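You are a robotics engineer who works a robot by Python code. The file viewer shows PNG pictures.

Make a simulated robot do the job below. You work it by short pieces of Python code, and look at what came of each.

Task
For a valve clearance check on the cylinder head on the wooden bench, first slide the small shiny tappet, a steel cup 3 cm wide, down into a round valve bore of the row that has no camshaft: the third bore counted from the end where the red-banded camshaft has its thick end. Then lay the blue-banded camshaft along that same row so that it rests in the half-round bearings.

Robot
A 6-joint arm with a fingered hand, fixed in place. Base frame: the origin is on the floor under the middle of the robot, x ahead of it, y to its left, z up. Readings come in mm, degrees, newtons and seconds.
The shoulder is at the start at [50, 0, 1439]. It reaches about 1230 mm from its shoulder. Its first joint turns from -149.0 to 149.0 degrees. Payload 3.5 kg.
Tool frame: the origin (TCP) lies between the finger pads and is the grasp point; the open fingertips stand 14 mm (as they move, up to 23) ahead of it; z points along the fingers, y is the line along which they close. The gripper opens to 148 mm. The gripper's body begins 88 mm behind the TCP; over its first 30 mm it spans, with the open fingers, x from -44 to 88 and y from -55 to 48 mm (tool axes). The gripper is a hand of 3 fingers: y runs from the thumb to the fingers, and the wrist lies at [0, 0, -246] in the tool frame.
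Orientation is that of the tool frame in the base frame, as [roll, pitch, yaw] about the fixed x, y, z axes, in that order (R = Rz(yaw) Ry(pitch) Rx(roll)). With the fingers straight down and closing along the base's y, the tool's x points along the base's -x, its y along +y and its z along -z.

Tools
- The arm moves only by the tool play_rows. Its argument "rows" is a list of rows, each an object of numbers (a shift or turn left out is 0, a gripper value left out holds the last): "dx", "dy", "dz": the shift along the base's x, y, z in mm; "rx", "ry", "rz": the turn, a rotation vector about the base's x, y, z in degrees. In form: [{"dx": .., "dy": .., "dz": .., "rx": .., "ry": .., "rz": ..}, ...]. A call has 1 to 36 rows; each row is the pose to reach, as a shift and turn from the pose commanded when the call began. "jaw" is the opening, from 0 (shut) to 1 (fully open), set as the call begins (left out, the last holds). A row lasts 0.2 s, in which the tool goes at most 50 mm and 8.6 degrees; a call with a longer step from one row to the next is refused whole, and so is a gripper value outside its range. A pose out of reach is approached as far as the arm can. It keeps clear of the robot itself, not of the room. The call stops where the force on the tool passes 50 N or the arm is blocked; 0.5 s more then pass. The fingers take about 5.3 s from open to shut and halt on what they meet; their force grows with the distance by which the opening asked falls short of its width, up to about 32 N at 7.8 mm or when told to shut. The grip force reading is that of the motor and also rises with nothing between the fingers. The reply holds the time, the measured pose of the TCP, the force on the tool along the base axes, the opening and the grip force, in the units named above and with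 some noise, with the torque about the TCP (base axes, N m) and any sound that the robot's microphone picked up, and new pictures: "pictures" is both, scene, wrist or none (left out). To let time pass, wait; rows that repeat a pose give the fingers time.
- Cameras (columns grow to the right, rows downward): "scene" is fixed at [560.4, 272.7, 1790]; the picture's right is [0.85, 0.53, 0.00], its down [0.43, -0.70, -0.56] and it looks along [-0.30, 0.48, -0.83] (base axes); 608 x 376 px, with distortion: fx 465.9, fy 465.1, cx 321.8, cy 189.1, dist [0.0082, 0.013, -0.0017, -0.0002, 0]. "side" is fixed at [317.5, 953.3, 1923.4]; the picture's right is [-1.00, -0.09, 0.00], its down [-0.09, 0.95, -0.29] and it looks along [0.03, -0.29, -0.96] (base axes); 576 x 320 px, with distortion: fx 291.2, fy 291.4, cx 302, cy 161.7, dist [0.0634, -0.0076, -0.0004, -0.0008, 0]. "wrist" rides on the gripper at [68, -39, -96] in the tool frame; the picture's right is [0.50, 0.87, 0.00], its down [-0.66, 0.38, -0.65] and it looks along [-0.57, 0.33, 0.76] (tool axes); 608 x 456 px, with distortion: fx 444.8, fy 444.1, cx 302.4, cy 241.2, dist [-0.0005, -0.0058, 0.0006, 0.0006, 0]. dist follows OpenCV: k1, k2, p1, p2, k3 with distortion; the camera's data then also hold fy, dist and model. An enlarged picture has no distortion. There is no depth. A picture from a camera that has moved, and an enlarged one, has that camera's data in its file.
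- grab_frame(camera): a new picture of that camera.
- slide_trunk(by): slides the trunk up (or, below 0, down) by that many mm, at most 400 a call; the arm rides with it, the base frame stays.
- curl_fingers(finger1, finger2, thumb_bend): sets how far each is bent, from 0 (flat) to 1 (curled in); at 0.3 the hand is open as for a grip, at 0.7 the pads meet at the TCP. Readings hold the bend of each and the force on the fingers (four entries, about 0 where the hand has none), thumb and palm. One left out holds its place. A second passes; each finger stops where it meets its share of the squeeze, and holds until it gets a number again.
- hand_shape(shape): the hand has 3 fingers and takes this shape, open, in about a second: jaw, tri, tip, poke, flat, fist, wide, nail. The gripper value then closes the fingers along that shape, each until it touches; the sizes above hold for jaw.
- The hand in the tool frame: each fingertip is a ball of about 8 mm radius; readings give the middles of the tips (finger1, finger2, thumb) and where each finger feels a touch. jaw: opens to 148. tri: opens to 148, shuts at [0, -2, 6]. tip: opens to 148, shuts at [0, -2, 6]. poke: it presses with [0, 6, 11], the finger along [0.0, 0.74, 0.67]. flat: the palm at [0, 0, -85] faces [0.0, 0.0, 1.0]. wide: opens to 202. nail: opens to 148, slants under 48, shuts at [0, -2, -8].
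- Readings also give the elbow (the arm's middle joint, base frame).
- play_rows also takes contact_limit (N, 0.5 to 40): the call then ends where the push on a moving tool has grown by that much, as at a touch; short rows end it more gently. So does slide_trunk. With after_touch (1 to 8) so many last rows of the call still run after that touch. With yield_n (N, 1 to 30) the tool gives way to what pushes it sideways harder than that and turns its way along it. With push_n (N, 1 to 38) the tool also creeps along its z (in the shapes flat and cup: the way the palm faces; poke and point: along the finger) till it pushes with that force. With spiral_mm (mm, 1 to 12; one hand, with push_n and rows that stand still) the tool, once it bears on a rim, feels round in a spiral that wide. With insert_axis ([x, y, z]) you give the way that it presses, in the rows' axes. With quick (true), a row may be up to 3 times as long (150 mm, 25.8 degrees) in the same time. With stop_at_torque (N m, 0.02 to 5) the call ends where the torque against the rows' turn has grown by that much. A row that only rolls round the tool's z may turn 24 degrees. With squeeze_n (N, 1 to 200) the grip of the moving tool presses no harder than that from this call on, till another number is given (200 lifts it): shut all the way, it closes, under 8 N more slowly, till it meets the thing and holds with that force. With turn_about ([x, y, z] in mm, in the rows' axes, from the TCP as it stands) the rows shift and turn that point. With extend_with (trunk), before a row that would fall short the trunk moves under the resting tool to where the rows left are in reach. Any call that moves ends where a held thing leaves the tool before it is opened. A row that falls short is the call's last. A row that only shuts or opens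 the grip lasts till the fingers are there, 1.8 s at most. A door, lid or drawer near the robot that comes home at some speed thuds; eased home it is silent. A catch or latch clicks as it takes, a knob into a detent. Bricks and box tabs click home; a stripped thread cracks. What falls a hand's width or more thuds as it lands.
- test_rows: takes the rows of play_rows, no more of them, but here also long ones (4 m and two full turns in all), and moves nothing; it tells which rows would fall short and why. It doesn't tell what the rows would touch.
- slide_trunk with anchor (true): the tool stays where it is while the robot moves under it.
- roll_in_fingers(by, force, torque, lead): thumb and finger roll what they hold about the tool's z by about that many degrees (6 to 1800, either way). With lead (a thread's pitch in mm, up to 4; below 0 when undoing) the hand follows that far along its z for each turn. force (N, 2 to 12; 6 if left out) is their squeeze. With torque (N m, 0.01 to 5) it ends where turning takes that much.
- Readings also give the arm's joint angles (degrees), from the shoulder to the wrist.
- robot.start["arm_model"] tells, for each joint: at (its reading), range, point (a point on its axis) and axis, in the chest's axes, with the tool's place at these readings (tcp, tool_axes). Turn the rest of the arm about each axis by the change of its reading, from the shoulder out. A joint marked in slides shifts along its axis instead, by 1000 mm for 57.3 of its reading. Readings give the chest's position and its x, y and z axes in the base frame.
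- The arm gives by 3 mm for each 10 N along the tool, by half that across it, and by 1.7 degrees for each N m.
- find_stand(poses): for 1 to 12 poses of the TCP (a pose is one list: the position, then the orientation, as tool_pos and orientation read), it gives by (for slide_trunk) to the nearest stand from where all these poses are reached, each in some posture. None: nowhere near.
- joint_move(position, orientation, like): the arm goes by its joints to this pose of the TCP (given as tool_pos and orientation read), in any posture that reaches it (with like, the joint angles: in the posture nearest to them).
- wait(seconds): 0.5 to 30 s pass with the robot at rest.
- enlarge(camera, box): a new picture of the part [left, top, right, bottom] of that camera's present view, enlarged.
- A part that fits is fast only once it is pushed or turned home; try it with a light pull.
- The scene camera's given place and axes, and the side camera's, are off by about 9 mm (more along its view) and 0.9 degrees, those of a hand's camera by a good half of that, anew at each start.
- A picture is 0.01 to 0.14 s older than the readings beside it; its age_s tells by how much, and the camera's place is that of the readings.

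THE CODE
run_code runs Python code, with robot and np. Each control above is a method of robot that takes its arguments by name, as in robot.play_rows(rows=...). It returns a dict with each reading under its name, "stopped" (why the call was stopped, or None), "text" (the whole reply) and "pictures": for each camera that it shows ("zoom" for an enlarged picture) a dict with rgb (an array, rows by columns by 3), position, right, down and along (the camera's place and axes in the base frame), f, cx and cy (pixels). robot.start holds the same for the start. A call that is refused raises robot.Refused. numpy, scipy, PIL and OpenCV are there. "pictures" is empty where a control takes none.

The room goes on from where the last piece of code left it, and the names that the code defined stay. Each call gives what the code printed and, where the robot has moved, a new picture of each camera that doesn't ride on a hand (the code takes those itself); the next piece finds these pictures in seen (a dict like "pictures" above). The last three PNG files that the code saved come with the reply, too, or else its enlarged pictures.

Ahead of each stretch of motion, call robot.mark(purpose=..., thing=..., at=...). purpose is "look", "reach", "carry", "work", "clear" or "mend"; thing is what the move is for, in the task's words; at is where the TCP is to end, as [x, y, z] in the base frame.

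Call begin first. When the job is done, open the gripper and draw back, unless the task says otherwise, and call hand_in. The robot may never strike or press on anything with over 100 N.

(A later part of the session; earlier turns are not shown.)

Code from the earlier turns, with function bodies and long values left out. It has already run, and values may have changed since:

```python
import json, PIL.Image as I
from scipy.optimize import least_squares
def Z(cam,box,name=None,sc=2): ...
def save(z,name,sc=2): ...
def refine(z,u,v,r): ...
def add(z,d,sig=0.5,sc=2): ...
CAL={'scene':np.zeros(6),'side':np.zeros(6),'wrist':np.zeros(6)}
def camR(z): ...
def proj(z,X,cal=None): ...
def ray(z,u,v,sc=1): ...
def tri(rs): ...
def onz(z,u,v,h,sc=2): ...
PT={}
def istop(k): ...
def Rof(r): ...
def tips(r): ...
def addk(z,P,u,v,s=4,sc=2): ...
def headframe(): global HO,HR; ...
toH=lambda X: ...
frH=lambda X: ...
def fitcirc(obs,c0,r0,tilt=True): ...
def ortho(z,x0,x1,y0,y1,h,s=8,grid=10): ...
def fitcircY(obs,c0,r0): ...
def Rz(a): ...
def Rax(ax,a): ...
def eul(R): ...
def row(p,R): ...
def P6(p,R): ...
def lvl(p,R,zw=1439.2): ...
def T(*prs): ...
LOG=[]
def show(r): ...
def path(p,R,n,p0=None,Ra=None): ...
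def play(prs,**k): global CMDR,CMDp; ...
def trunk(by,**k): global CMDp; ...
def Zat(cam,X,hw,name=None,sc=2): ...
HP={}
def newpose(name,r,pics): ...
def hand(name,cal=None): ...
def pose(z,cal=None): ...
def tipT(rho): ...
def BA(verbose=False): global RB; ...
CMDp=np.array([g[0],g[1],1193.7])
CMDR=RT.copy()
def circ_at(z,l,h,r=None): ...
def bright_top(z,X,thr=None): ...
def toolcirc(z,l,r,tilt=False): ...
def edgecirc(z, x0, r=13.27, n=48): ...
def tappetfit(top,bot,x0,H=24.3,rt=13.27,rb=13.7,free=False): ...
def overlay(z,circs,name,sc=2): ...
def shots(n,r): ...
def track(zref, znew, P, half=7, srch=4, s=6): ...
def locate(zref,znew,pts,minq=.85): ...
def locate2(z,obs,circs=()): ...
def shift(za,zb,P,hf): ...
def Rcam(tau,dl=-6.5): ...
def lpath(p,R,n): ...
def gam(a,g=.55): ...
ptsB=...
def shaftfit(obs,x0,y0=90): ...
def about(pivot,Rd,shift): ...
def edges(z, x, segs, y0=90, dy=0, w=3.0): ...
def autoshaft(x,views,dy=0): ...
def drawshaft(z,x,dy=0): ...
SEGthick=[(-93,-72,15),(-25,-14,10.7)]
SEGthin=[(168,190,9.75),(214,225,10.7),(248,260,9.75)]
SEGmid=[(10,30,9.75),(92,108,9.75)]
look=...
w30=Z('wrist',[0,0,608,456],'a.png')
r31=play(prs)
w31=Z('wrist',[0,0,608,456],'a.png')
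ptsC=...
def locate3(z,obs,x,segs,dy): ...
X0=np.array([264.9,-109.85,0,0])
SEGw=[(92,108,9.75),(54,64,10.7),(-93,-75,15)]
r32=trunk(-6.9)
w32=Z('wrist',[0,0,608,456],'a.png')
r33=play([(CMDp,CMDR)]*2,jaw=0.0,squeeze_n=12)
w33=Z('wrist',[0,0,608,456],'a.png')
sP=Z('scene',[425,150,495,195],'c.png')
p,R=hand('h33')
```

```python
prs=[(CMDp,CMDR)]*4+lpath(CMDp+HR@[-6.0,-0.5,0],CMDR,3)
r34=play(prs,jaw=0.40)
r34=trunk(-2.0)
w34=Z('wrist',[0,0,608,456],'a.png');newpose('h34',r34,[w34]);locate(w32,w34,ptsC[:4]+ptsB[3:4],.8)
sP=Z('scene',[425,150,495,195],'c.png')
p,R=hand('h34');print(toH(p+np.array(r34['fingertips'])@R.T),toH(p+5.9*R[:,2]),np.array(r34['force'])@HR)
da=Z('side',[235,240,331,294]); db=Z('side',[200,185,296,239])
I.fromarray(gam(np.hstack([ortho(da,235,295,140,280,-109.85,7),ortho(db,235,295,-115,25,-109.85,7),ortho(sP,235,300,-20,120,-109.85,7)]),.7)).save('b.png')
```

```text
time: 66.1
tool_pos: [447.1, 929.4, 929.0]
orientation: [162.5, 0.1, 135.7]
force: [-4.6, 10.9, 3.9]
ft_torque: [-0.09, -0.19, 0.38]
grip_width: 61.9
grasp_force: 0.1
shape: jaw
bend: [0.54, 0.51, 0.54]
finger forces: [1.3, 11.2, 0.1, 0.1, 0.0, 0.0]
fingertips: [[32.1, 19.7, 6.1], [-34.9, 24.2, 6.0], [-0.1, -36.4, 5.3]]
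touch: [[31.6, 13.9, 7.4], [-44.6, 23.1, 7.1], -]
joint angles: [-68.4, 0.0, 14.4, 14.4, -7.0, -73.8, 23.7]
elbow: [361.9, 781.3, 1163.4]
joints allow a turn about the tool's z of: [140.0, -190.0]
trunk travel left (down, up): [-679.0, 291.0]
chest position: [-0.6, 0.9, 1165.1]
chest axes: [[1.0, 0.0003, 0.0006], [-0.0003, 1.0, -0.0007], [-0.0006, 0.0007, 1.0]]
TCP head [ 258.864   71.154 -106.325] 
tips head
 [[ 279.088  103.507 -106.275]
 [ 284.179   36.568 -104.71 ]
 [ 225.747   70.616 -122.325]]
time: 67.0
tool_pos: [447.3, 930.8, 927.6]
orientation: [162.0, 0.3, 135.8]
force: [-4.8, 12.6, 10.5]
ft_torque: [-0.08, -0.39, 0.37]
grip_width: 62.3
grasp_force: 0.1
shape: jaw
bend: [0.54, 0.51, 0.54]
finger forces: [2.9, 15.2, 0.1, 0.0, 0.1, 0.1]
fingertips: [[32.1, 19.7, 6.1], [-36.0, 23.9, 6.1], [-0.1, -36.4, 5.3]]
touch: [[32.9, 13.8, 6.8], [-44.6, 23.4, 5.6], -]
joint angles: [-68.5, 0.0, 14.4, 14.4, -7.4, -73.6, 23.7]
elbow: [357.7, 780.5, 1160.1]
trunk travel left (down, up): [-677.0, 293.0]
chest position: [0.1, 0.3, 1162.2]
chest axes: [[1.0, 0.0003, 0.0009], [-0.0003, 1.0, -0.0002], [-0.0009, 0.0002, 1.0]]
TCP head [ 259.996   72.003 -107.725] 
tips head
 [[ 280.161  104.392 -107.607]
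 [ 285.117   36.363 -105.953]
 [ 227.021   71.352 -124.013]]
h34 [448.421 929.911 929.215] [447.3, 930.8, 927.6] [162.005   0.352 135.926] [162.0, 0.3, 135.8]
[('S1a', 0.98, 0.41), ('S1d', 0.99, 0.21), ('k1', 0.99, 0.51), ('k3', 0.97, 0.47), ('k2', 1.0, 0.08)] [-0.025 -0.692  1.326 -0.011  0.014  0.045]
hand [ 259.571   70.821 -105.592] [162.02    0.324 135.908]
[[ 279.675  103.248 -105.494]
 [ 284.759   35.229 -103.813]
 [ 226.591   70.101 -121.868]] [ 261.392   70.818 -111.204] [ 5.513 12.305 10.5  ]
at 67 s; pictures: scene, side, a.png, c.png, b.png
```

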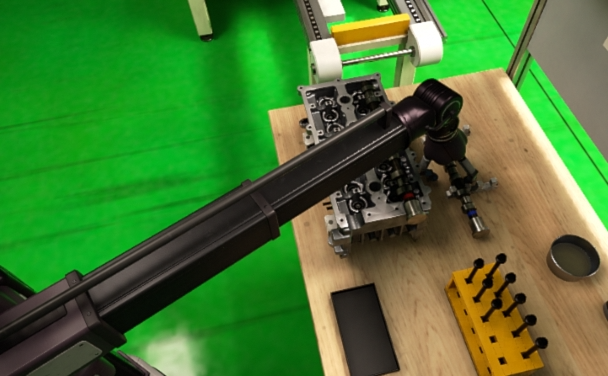

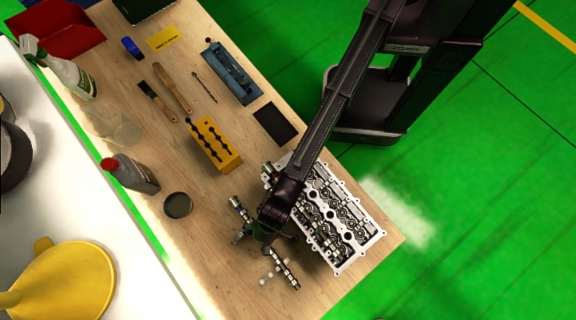

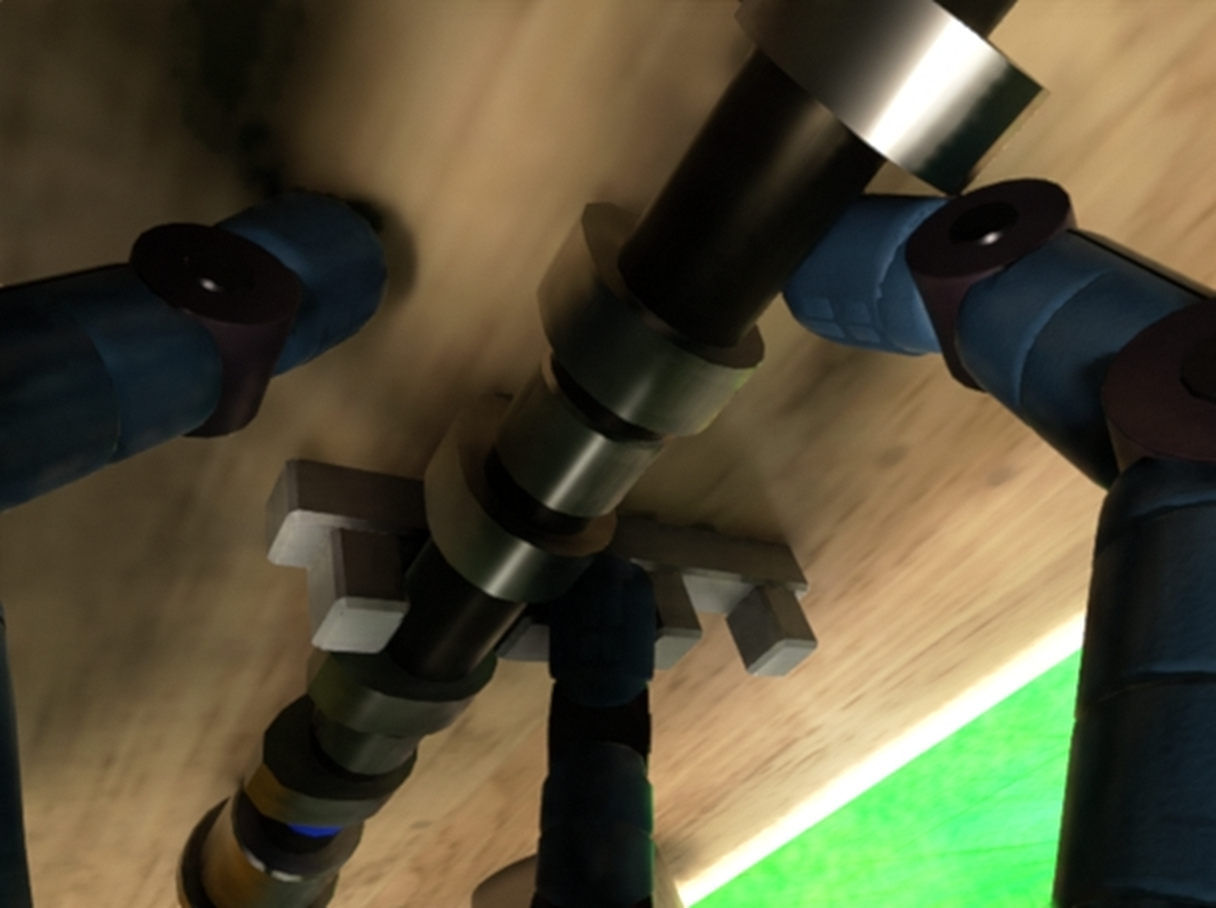

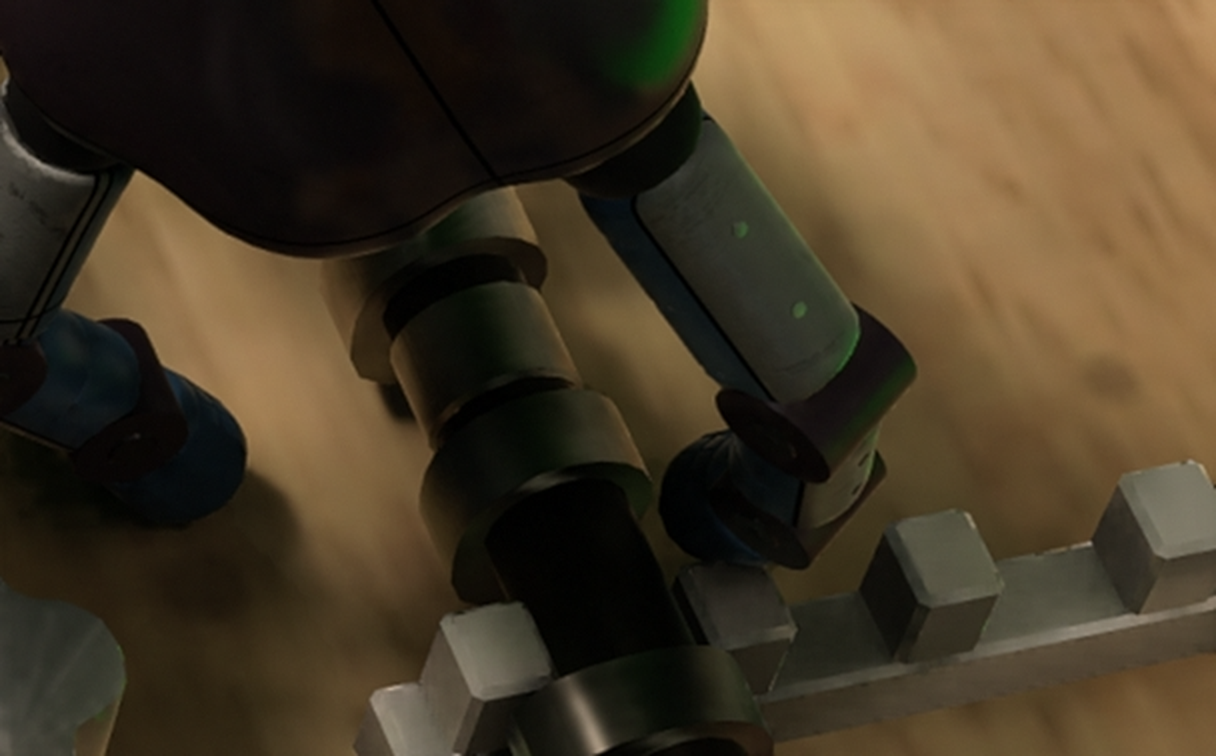

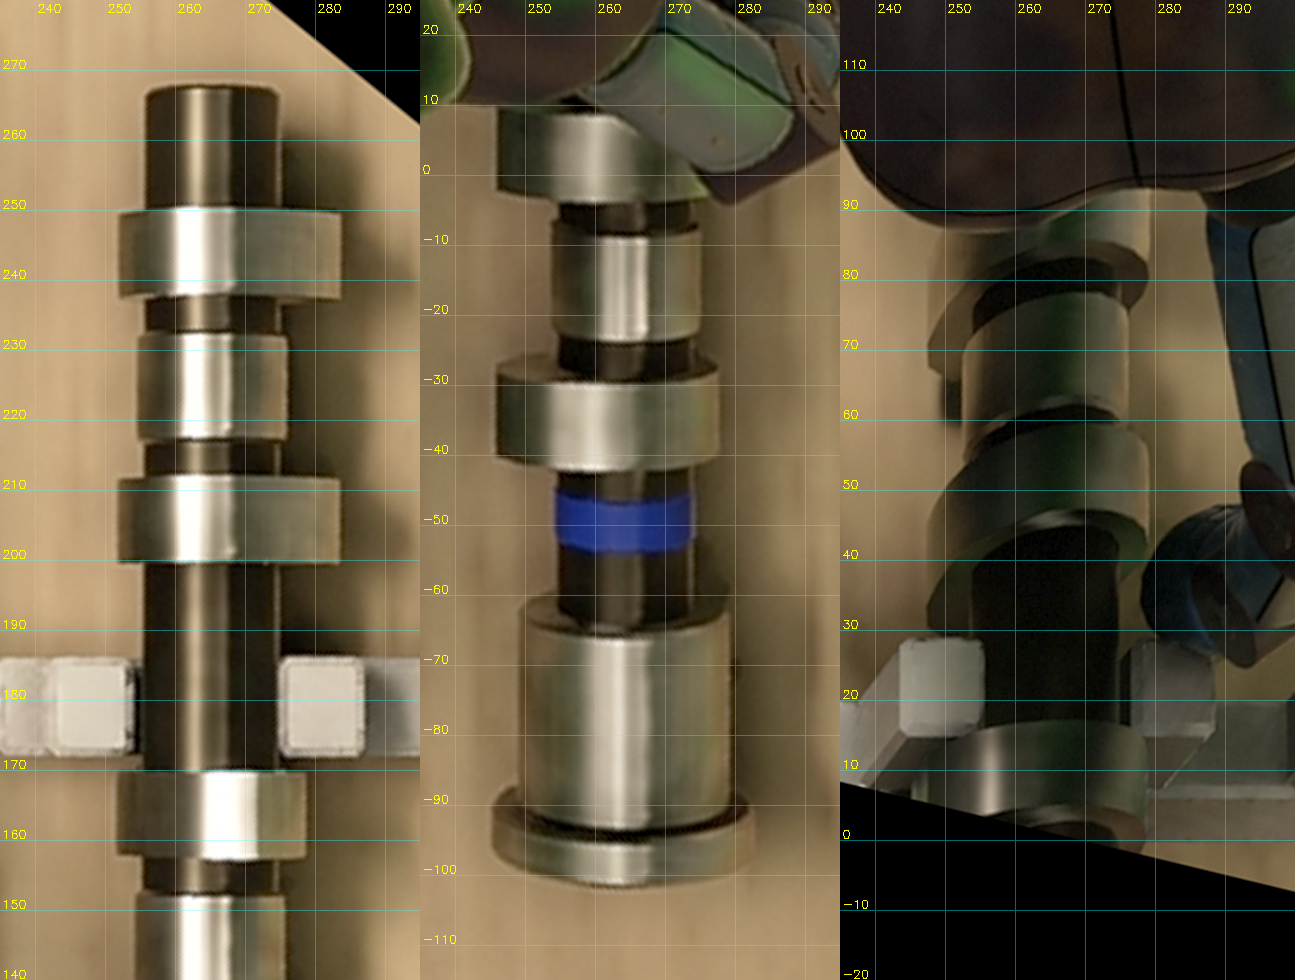

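```python
r35=play([(CMDp,CMDR)],jaw=0.36)
w35=Z('wrist',[0,0,608,456],'a.png');newpose('h35',r35,[w35]);locate(w32,w35,ptsC[:4]+ptsB[3:4],.8)
sP=Z('scene',[425,150,495,195],'c.png')
p,R=hand('h35');print(toH(p+np.array(r35['fingertips'])@R.T),toH(p+5.9*R[:,2]),np.array(r35['force'])@HR)
```

```text
time: 68.2
tool_pos: [451.9, 926.8, 928.0]
orientation: [162.5, 0.2, 135.2]
force: [1.7, 4.7, 1.8]
mean force: [-0.22, 7.53, 6.24]
ft_torque: [-0.06, -0.12, 0.12]
grip_width: 53.1
grasp_force: 0.0
shape: jaw
bend: [0.55, 0.56, 0.56]
finger forces: [1.9, 5.8, 0.1, 0.0, 0.1, 0.0]
fingertips: [[30.3, 18.7, 6.2], [-28.0, 21.6, 6.6], [-0.5, -31.8, 4.9]]
touch: [[28.3, 14.0, 4.9], [-31.6, 17.7, 4.7], -]
joint angles: [-68.3, 0.0, 14.4, 14.4, -7.1, -74.0, 24.1]
elbow: [360.1, 780.5, 1163.1]
joints allow a turn about the tool's z of: [140.0, -190.0]
trunk travel left (down, up): [-677.0, 293.0]
chest position: [-0.4, -0.5, 1161.4]
chest axes: [[1.0, -0.0007, 0.0001], [0.0007, 1.0, -0.0002], [-0.0001, 0.0002, 1.0]]
TCP head [ 260.421   65.922 -107.325] 
tips head
 [[ 280.009   96.292 -107.721]
 [ 283.108   38.005 -107.027]
 [ 231.568   65.267 -121.559]]
h35 [451.785 926.853 928.61 ] [451.9, 926.8, 928.0] [162.482  -0.027 135.294] [162.5, 0.2, 135.2]
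[('S1a', 0.98, 0.3), ('S1d', 0.97, 0.15), ('k1', 0.98, 0.13), ('k3', 0.97, 0.06), ('k2', 0.99, 0.62)] [ 0.269 -0.51   0.153  0.025 -0.016  0.007]
hand [ 260.229   65.43  -106.867] [162.462   0.081 135.253]
[[ 279.789   95.82  -107.186]
 [ 282.942   37.535 -106.612]
 [ 231.386   64.778 -121.121]] [ 262.007   65.431 -112.493] [4.525 2.122 1.8  ]
at 68 s; pictures: scene, side, a.png, c.png
```

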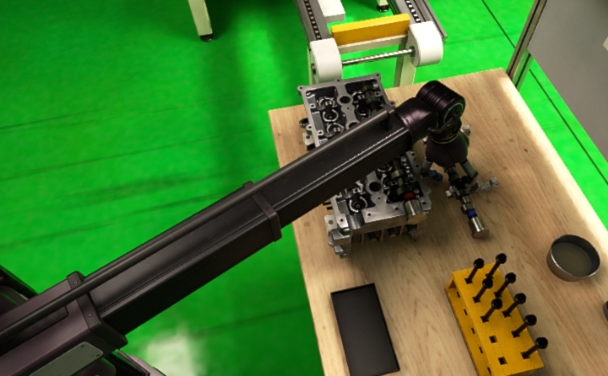

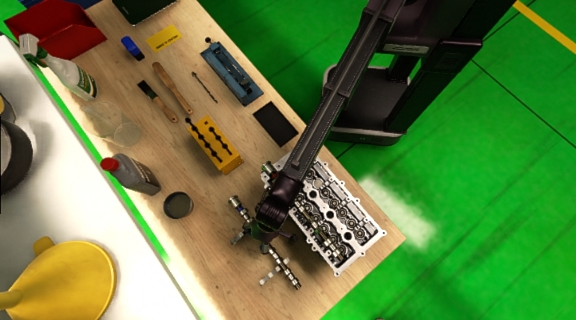

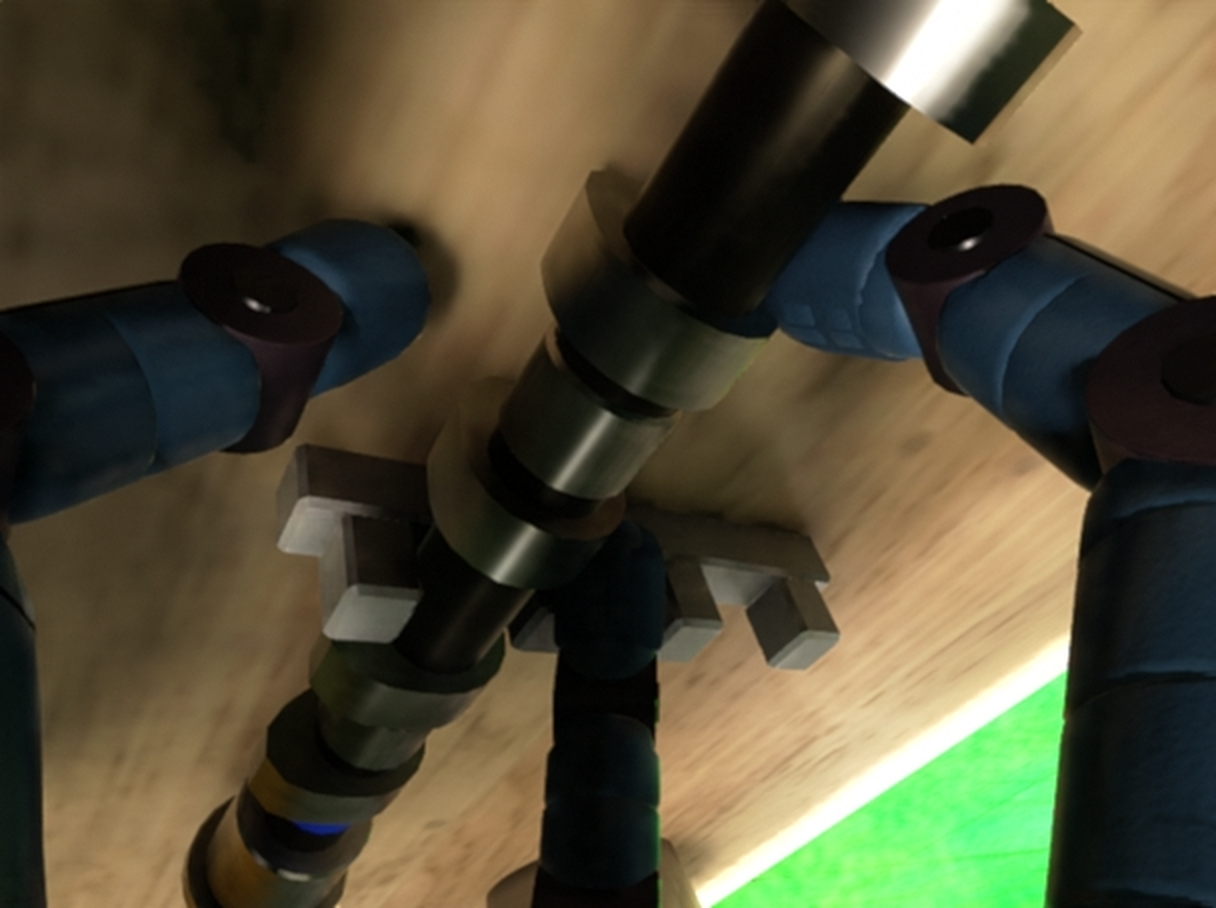

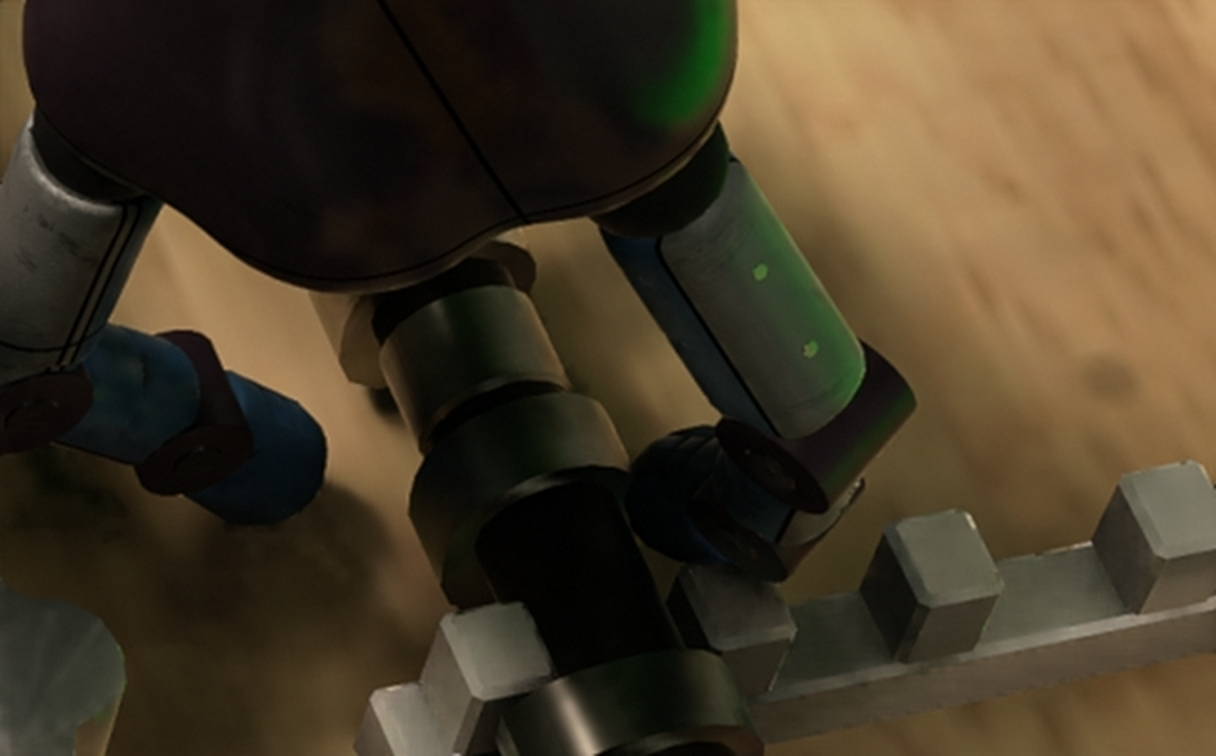

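```python
r36=play([(CMDp,CMDR)]*2,jaw=0.0,squeeze_n=25)
w36=Z('wrist',[0,0,608,456],'a.png');newpose('h36',r36,[w36]);locate(w32,w36,ptsC[:4]+ptsB[3:4],.8)
sP=Z('scene',[425,150,495,195],'c.png')
p,R=hand('h36');print(toH(p+np.array(r36['fingertips'])@R.T),toH(p+5.9*R[:,2]),np.array(r36['force'])@HR,np.array(r36['ft_torque'])@HR)
```

```text
time: 71.0
tool_pos: [452.2, 928.0, 926.5]
orientation: [162.7, 0.1, 135.2]
force: [1.8, 5.9, 0.3]
mean force: [1.11, 4.42, 2.37]
ft_torque: [-0.09, -0.13, 0.1]
grip_width: 29.8
grasp_force: 24.8
shape: jaw
bend: [0.58, 0.68, 0.66]
finger forces: [21.3, 16.3, 0.0, 0.0, 25.0, 0.1]
fingertips: [[24.9, 16.9, 5.0], [-9.0, 16.9, 0.1], [0.0, -12.9, 5.5]]
touch: [[22.3, 13.7, 3.4], [-9.2, 12.6, 0.7], [-0.1, -9.4, 3.1]]
joint angles: [-68.2, 0.0, 14.4, 14.4, -7.1, -74.1, 24.0]
elbow: [364.4, 782.1, 1161.6]
joints allow a turn about the tool's z of: [140.0, -190.0]
trunk travel left (down, up): [-677.0, 293.0]
chest position: [-0.0, 1.2, 1160.6]
chest axes: [[1.0, 0.0002, -0.0002], [-0.0002, 1.0, -0.001], [0.0002, 0.001, 1.0]]
TCP head [ 261.481   66.558 -108.825] 
tips head
 [[ 279.013   91.523 -108.617]
 [ 277.679   57.626 -103.879]
 [ 250.801   66.503 -117.913]]
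h36 [453.508 927.985 926.326] [452.2, 928.0, 926.5] [162.777   0.188 135.254] [162.7, 0.1, 135.2]
[('S1a', 0.98, 0.08), ('S1d', 0.98, 0.46), ('k3', 0.93, 1.92), ('k2', 1.0, 0.54)] [-1.791 -0.596  1.517  0.037 -0.034 -0.008]
hand [ 260.251   66.936 -107.395] [162.688   0.142 135.219]
[[ 277.774   91.906 -107.202]
 [ 276.451   58.012 -102.439]
 [ 249.573   66.87  -116.484]] [ 262.007   66.929 -113.028] [5.444 2.9   0.3  ] [-0.156 -0.028  0.1  ]
at 71 s; pictures: scene, side, a.png, c.png
```

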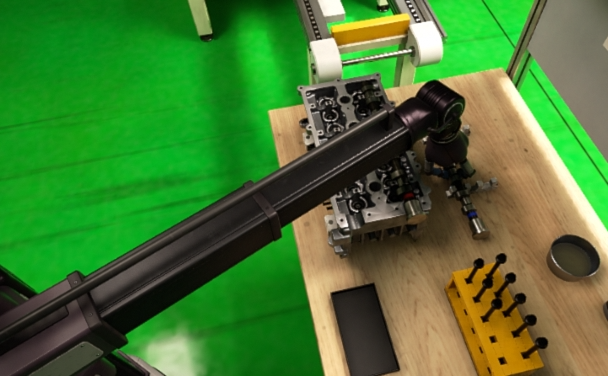

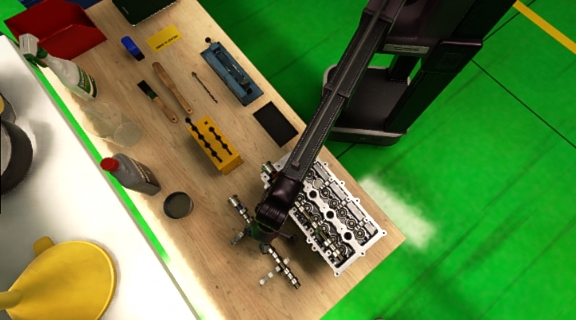

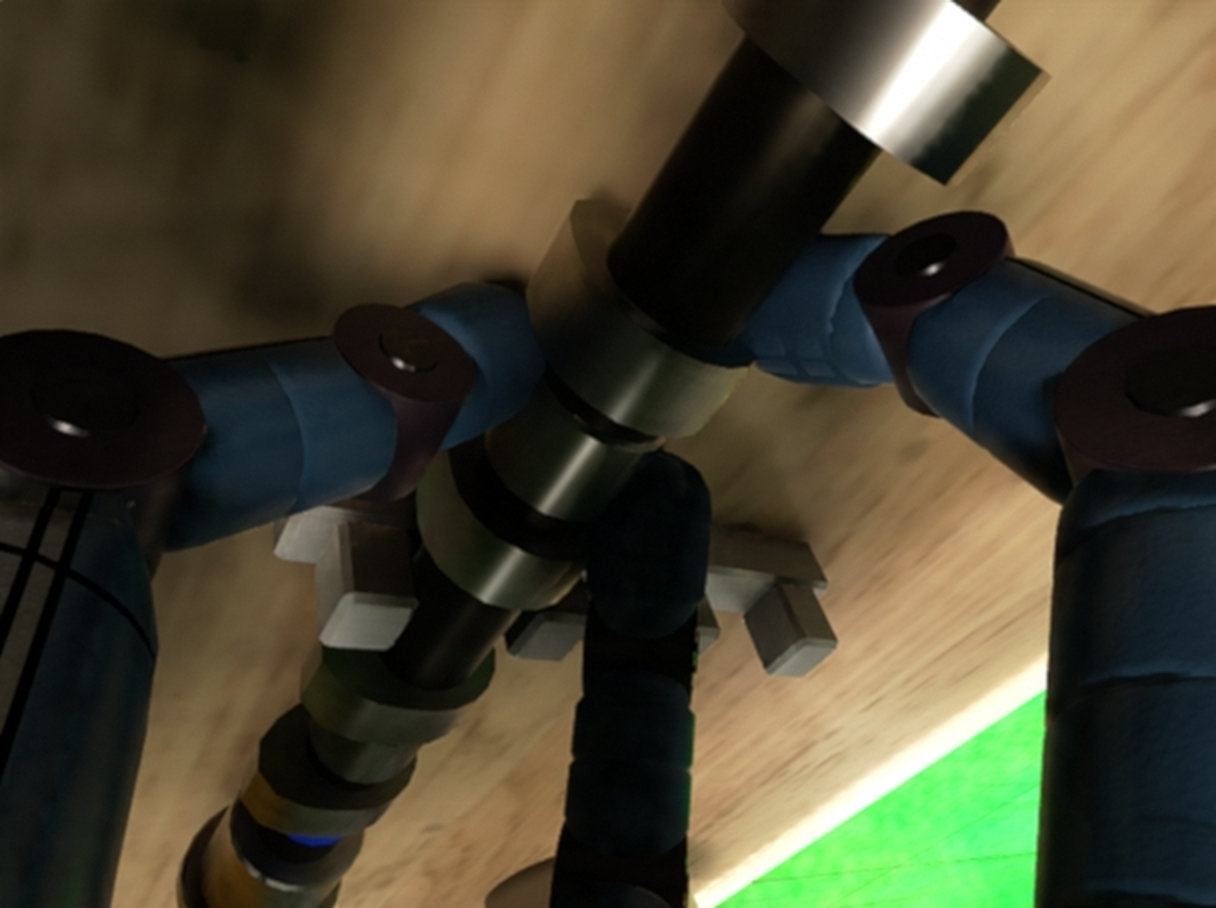

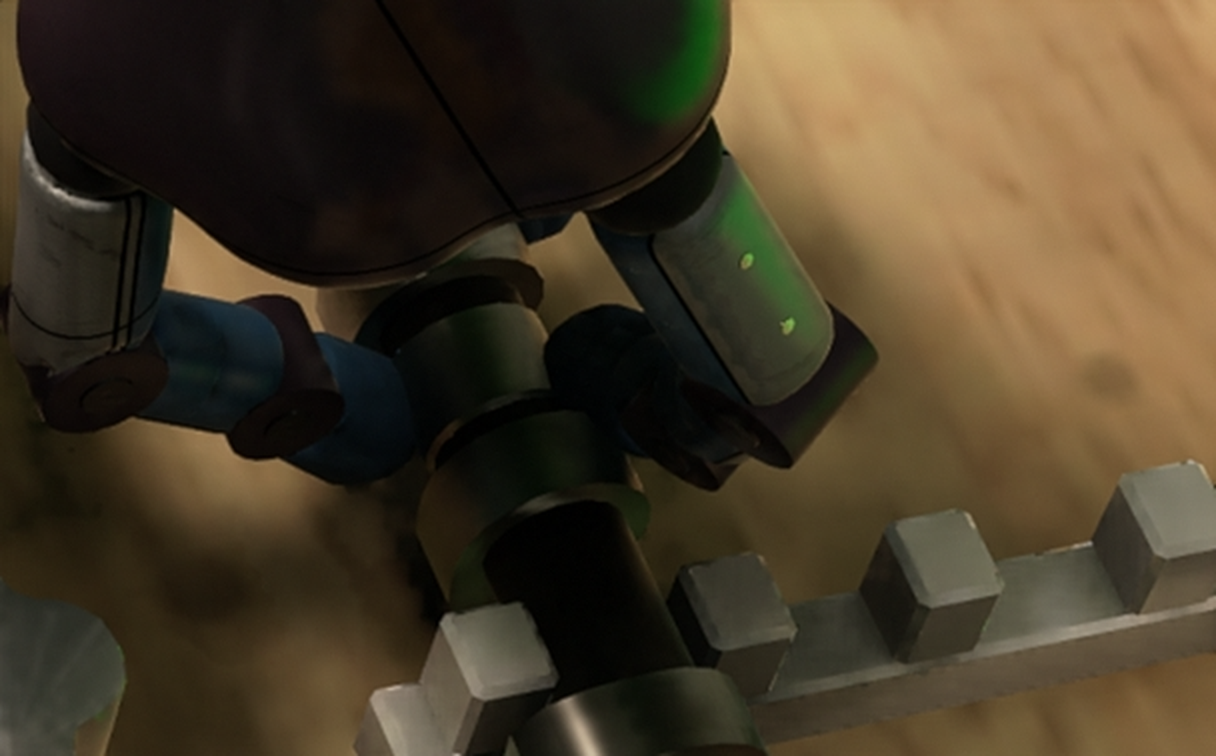

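```python
r=robot.grab_frame(camera='wrist'); wn=r['pictures']['wrist']
print(r['text'])
from PIL import Image
Image.fromarray(wn['rgb']).resize((1216,912),Image.LANCZOS).save('wn.png')
r=robot.grab_frame(camera='scene'); Image.fromarray(r['pictures']['scene']['rgb']).resize((1216,752),Image.LANCZOS).save('sc.png')
r=robot.grab_frame(camera='side'); Image.fromarray(r['pictures']['side']['rgb']).resize((1152,640),Image.LANCZOS).save('si.png')
```

```text
taken
at 71 s; pictures: wn.png, sc.png, si.png
```

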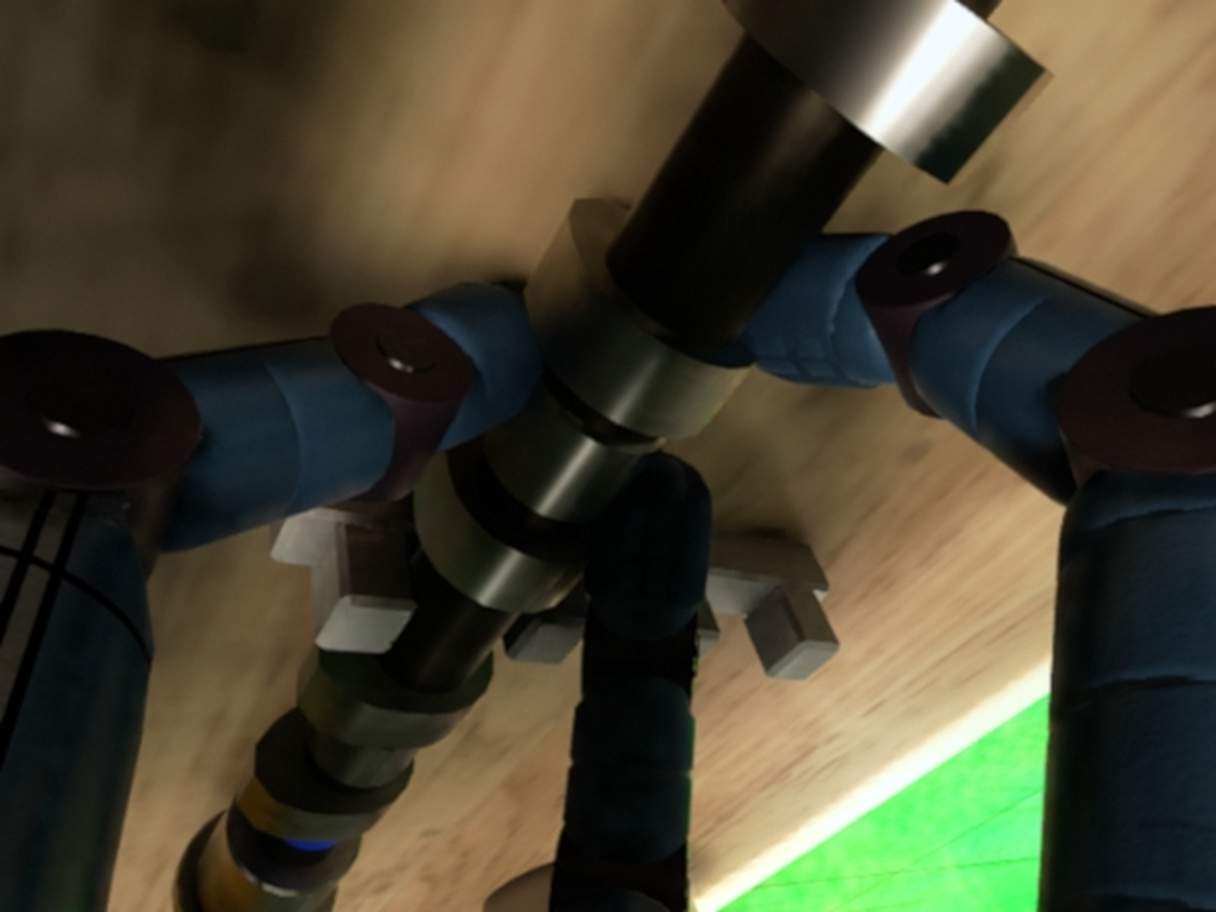

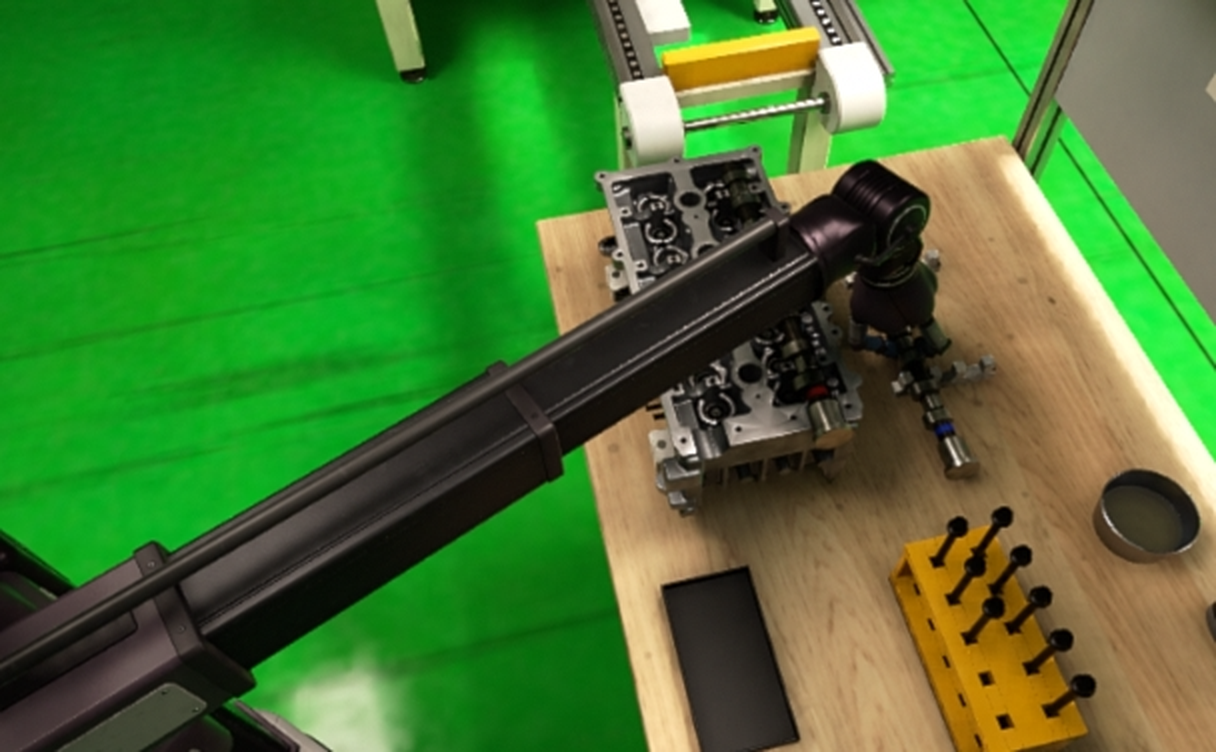

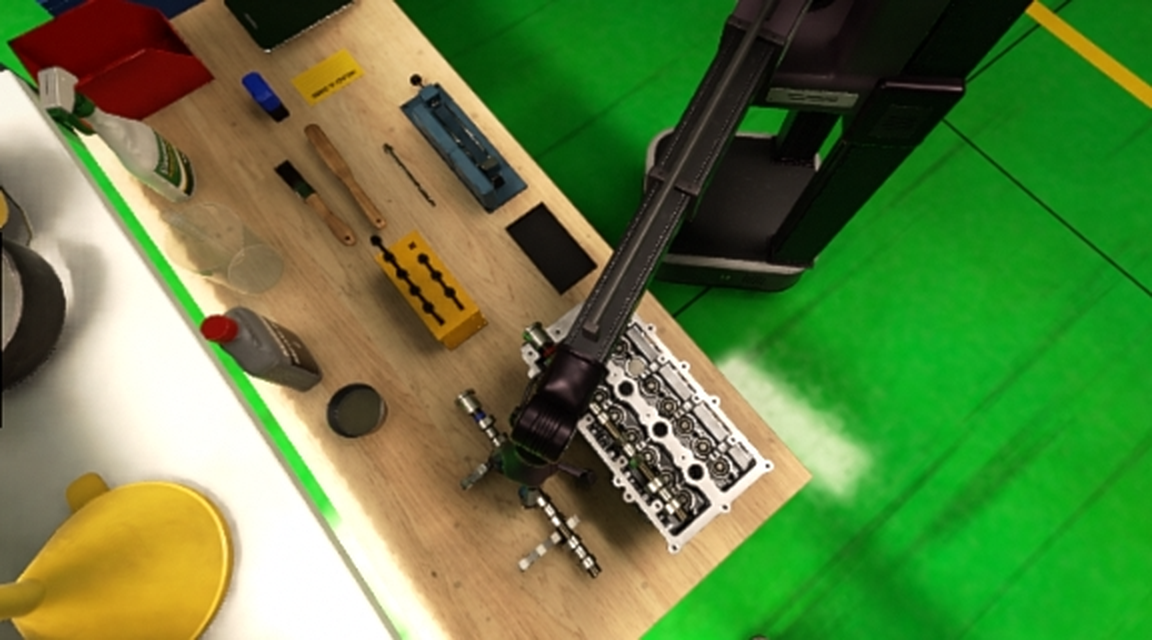

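```python
print(SEGthick,SEGthin,SEGmid,SEGw)
print(LOG[-1]['text'])
x36=look([264,-109.85,0,0],1.8)
w36b=Z('wrist',[0,0,608,456])
print(toH(CMDp))
```

```text
[(-93, -72, 15), (-25, -14, 10.7)] [(168, 190, 9.75), (214, 225, 10.7), (248, 260, 9.75)] [(10, 30, 9.75), (92, 108, 9.75)] [(92, 108, 9.75), (54, 64, 10.7), (-93, -75, 15)]
time: 71.0
tool_pos: [452.2, 928.0, 926.5]
orientation: [162.7, 0.1, 135.2]
force: [1.8, 5.9, 0.3]
mean force: [1.11, 4.42, 2.37]
ft_torque: [-0.09, -0.13, 0.1]
grip_width: 29.8
grasp_force: 24.8
shape: jaw
bend: [0.58, 0.68, 0.66]
finger forces: [21.3, 16.3, 0.0, 0.0, 25.0, 0.1]
fingertips: [[24.9, 16.9, 5.0], [-9.0, 16.9, 0.1], [0.0, -12.9, 5.5]]
touch: [[22.3, 13.7, 3.4], [-9.2, 12.6, 0.7], [-0.1, -9.4, 3.1]]
joint angles: [-68.2, 0.0, 14.4, 14.4, -7.1, -74.1, 24.0]
elbow: [364.4, 782.1, 1161.6]
joints allow a turn about the tool's z of: [140.0, -190.0]
trunk travel left (down, up): [-677.0, 293.0]
chest position: [-0.0, 1.2, 1160.6]
chest axes: [[1.0, 0.0002, -0.0002], [-0.0002, 1.0, -0.001], [0.0002, 0.001, 1.0]]
axis [ 262.908 -108.558    0.       0.009] deg [0.002 0.504] n 54 good 35
-103 262.90168494901144 -110.25615744436902
20 262.9058459696523 -109.17364468627358
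90 262.90821403017964 -108.55758051499974
179 262.91122484999295 -107.77429892580872
[ 261.45    66.399 -108.173]
at 71 s; pictures: a.png, b.png, c.png
```

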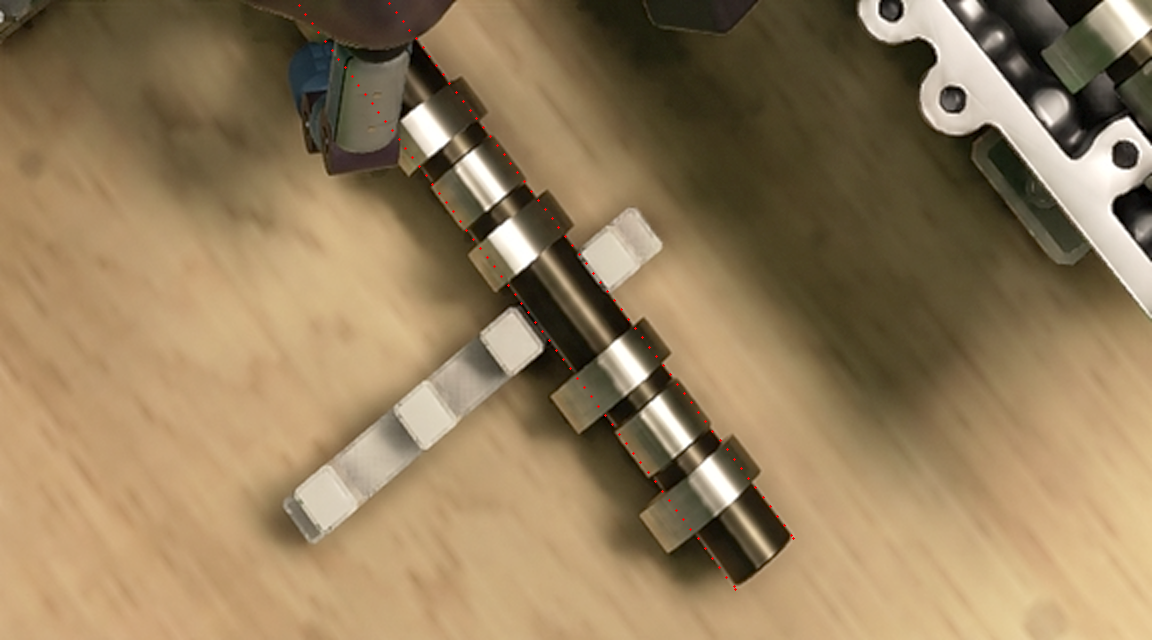

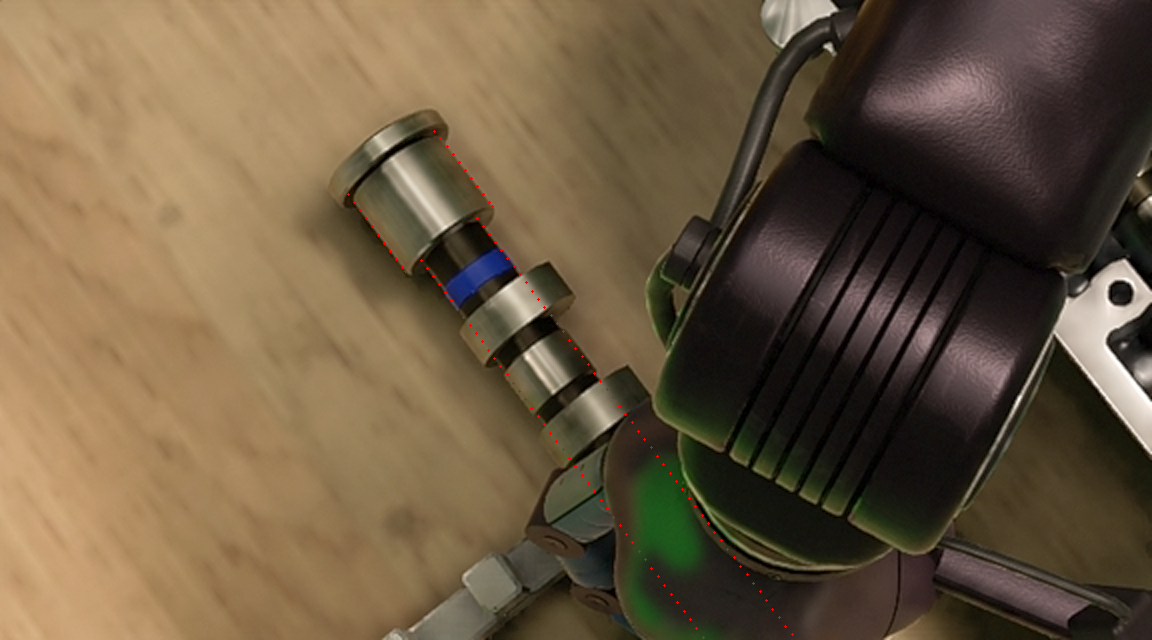

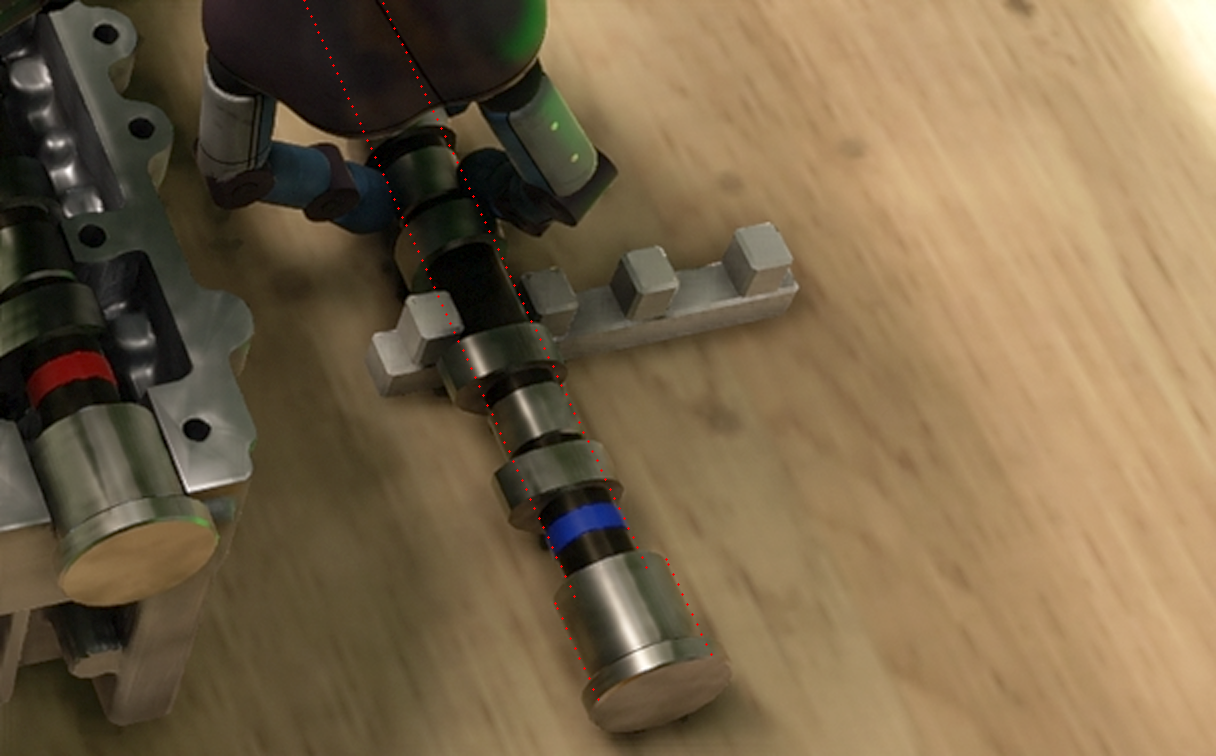

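```python
robot.mark(purpose='carry',thing='blue-banded camshaft',at=[float(v) for v in frH([0,82,8])])
r37=trunk(8)
x37=look([263,-103,0,0],1.0)
w37=Z('wrist',[0,0,608,456])
```

```text
time: 72.0
tool_pos: [454.2, 927.7, 934.8]
orientation: [162.6, 0.3, 135.1]
force: [4.0, 4.1, -8.0]
ft_torque: [-0.09, -0.15, 0.12]
grip_width: 29.5
grasp_force: 25.1
shape: jaw
bend: [0.6, 0.67, 0.65]
finger forces: [19.9, 15.8, 0.0, 0.0, 26.7, 0.1]
fingertips: [[23.3, 15.2, 4.0], [-12.1, 13.7, 1.3], [-1.2, -15.6, 3.9]]
touch: [[19.7, 10.5, 3.9], [-13.2, 9.4, 1.9], [-0.2, -10.6, 4.2]]
joint angles: [-68.2, 0.0, 14.4, 14.4, -7.2, -74.1, 24.0]
elbow: [364.6, 783.2, 1167.4]
trunk travel left (down, up): [-685.0, 285.0]
chest position: [0.9, 1.2, 1169.4]
chest axes: [[1.0, -0.0004, -0.0005], [0.0004, 1.0, -0.0013], [0.0005, 0.0013, 1.0]]
TCP head [ 262.684   64.932 -100.525] 
tips head
 [[ 278.34    88.266  -99.919]
 [ 276.169   52.873  -97.606]
 [ 248.966   63.662 -108.905]]
axis [ 262.377 -104.225   -0.011    0.058] deg [-0.626  3.309] n 54 good 36
-103 264.4851428579958 -115.3720353534086
20 263.1413990207745 -108.26769859427324
90 262.3766667556892 -104.2245801134645
179 261.4043643043665 -99.08404375929338
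at 72 s; pictures: scene, side, a.png, b.png, c.png
```

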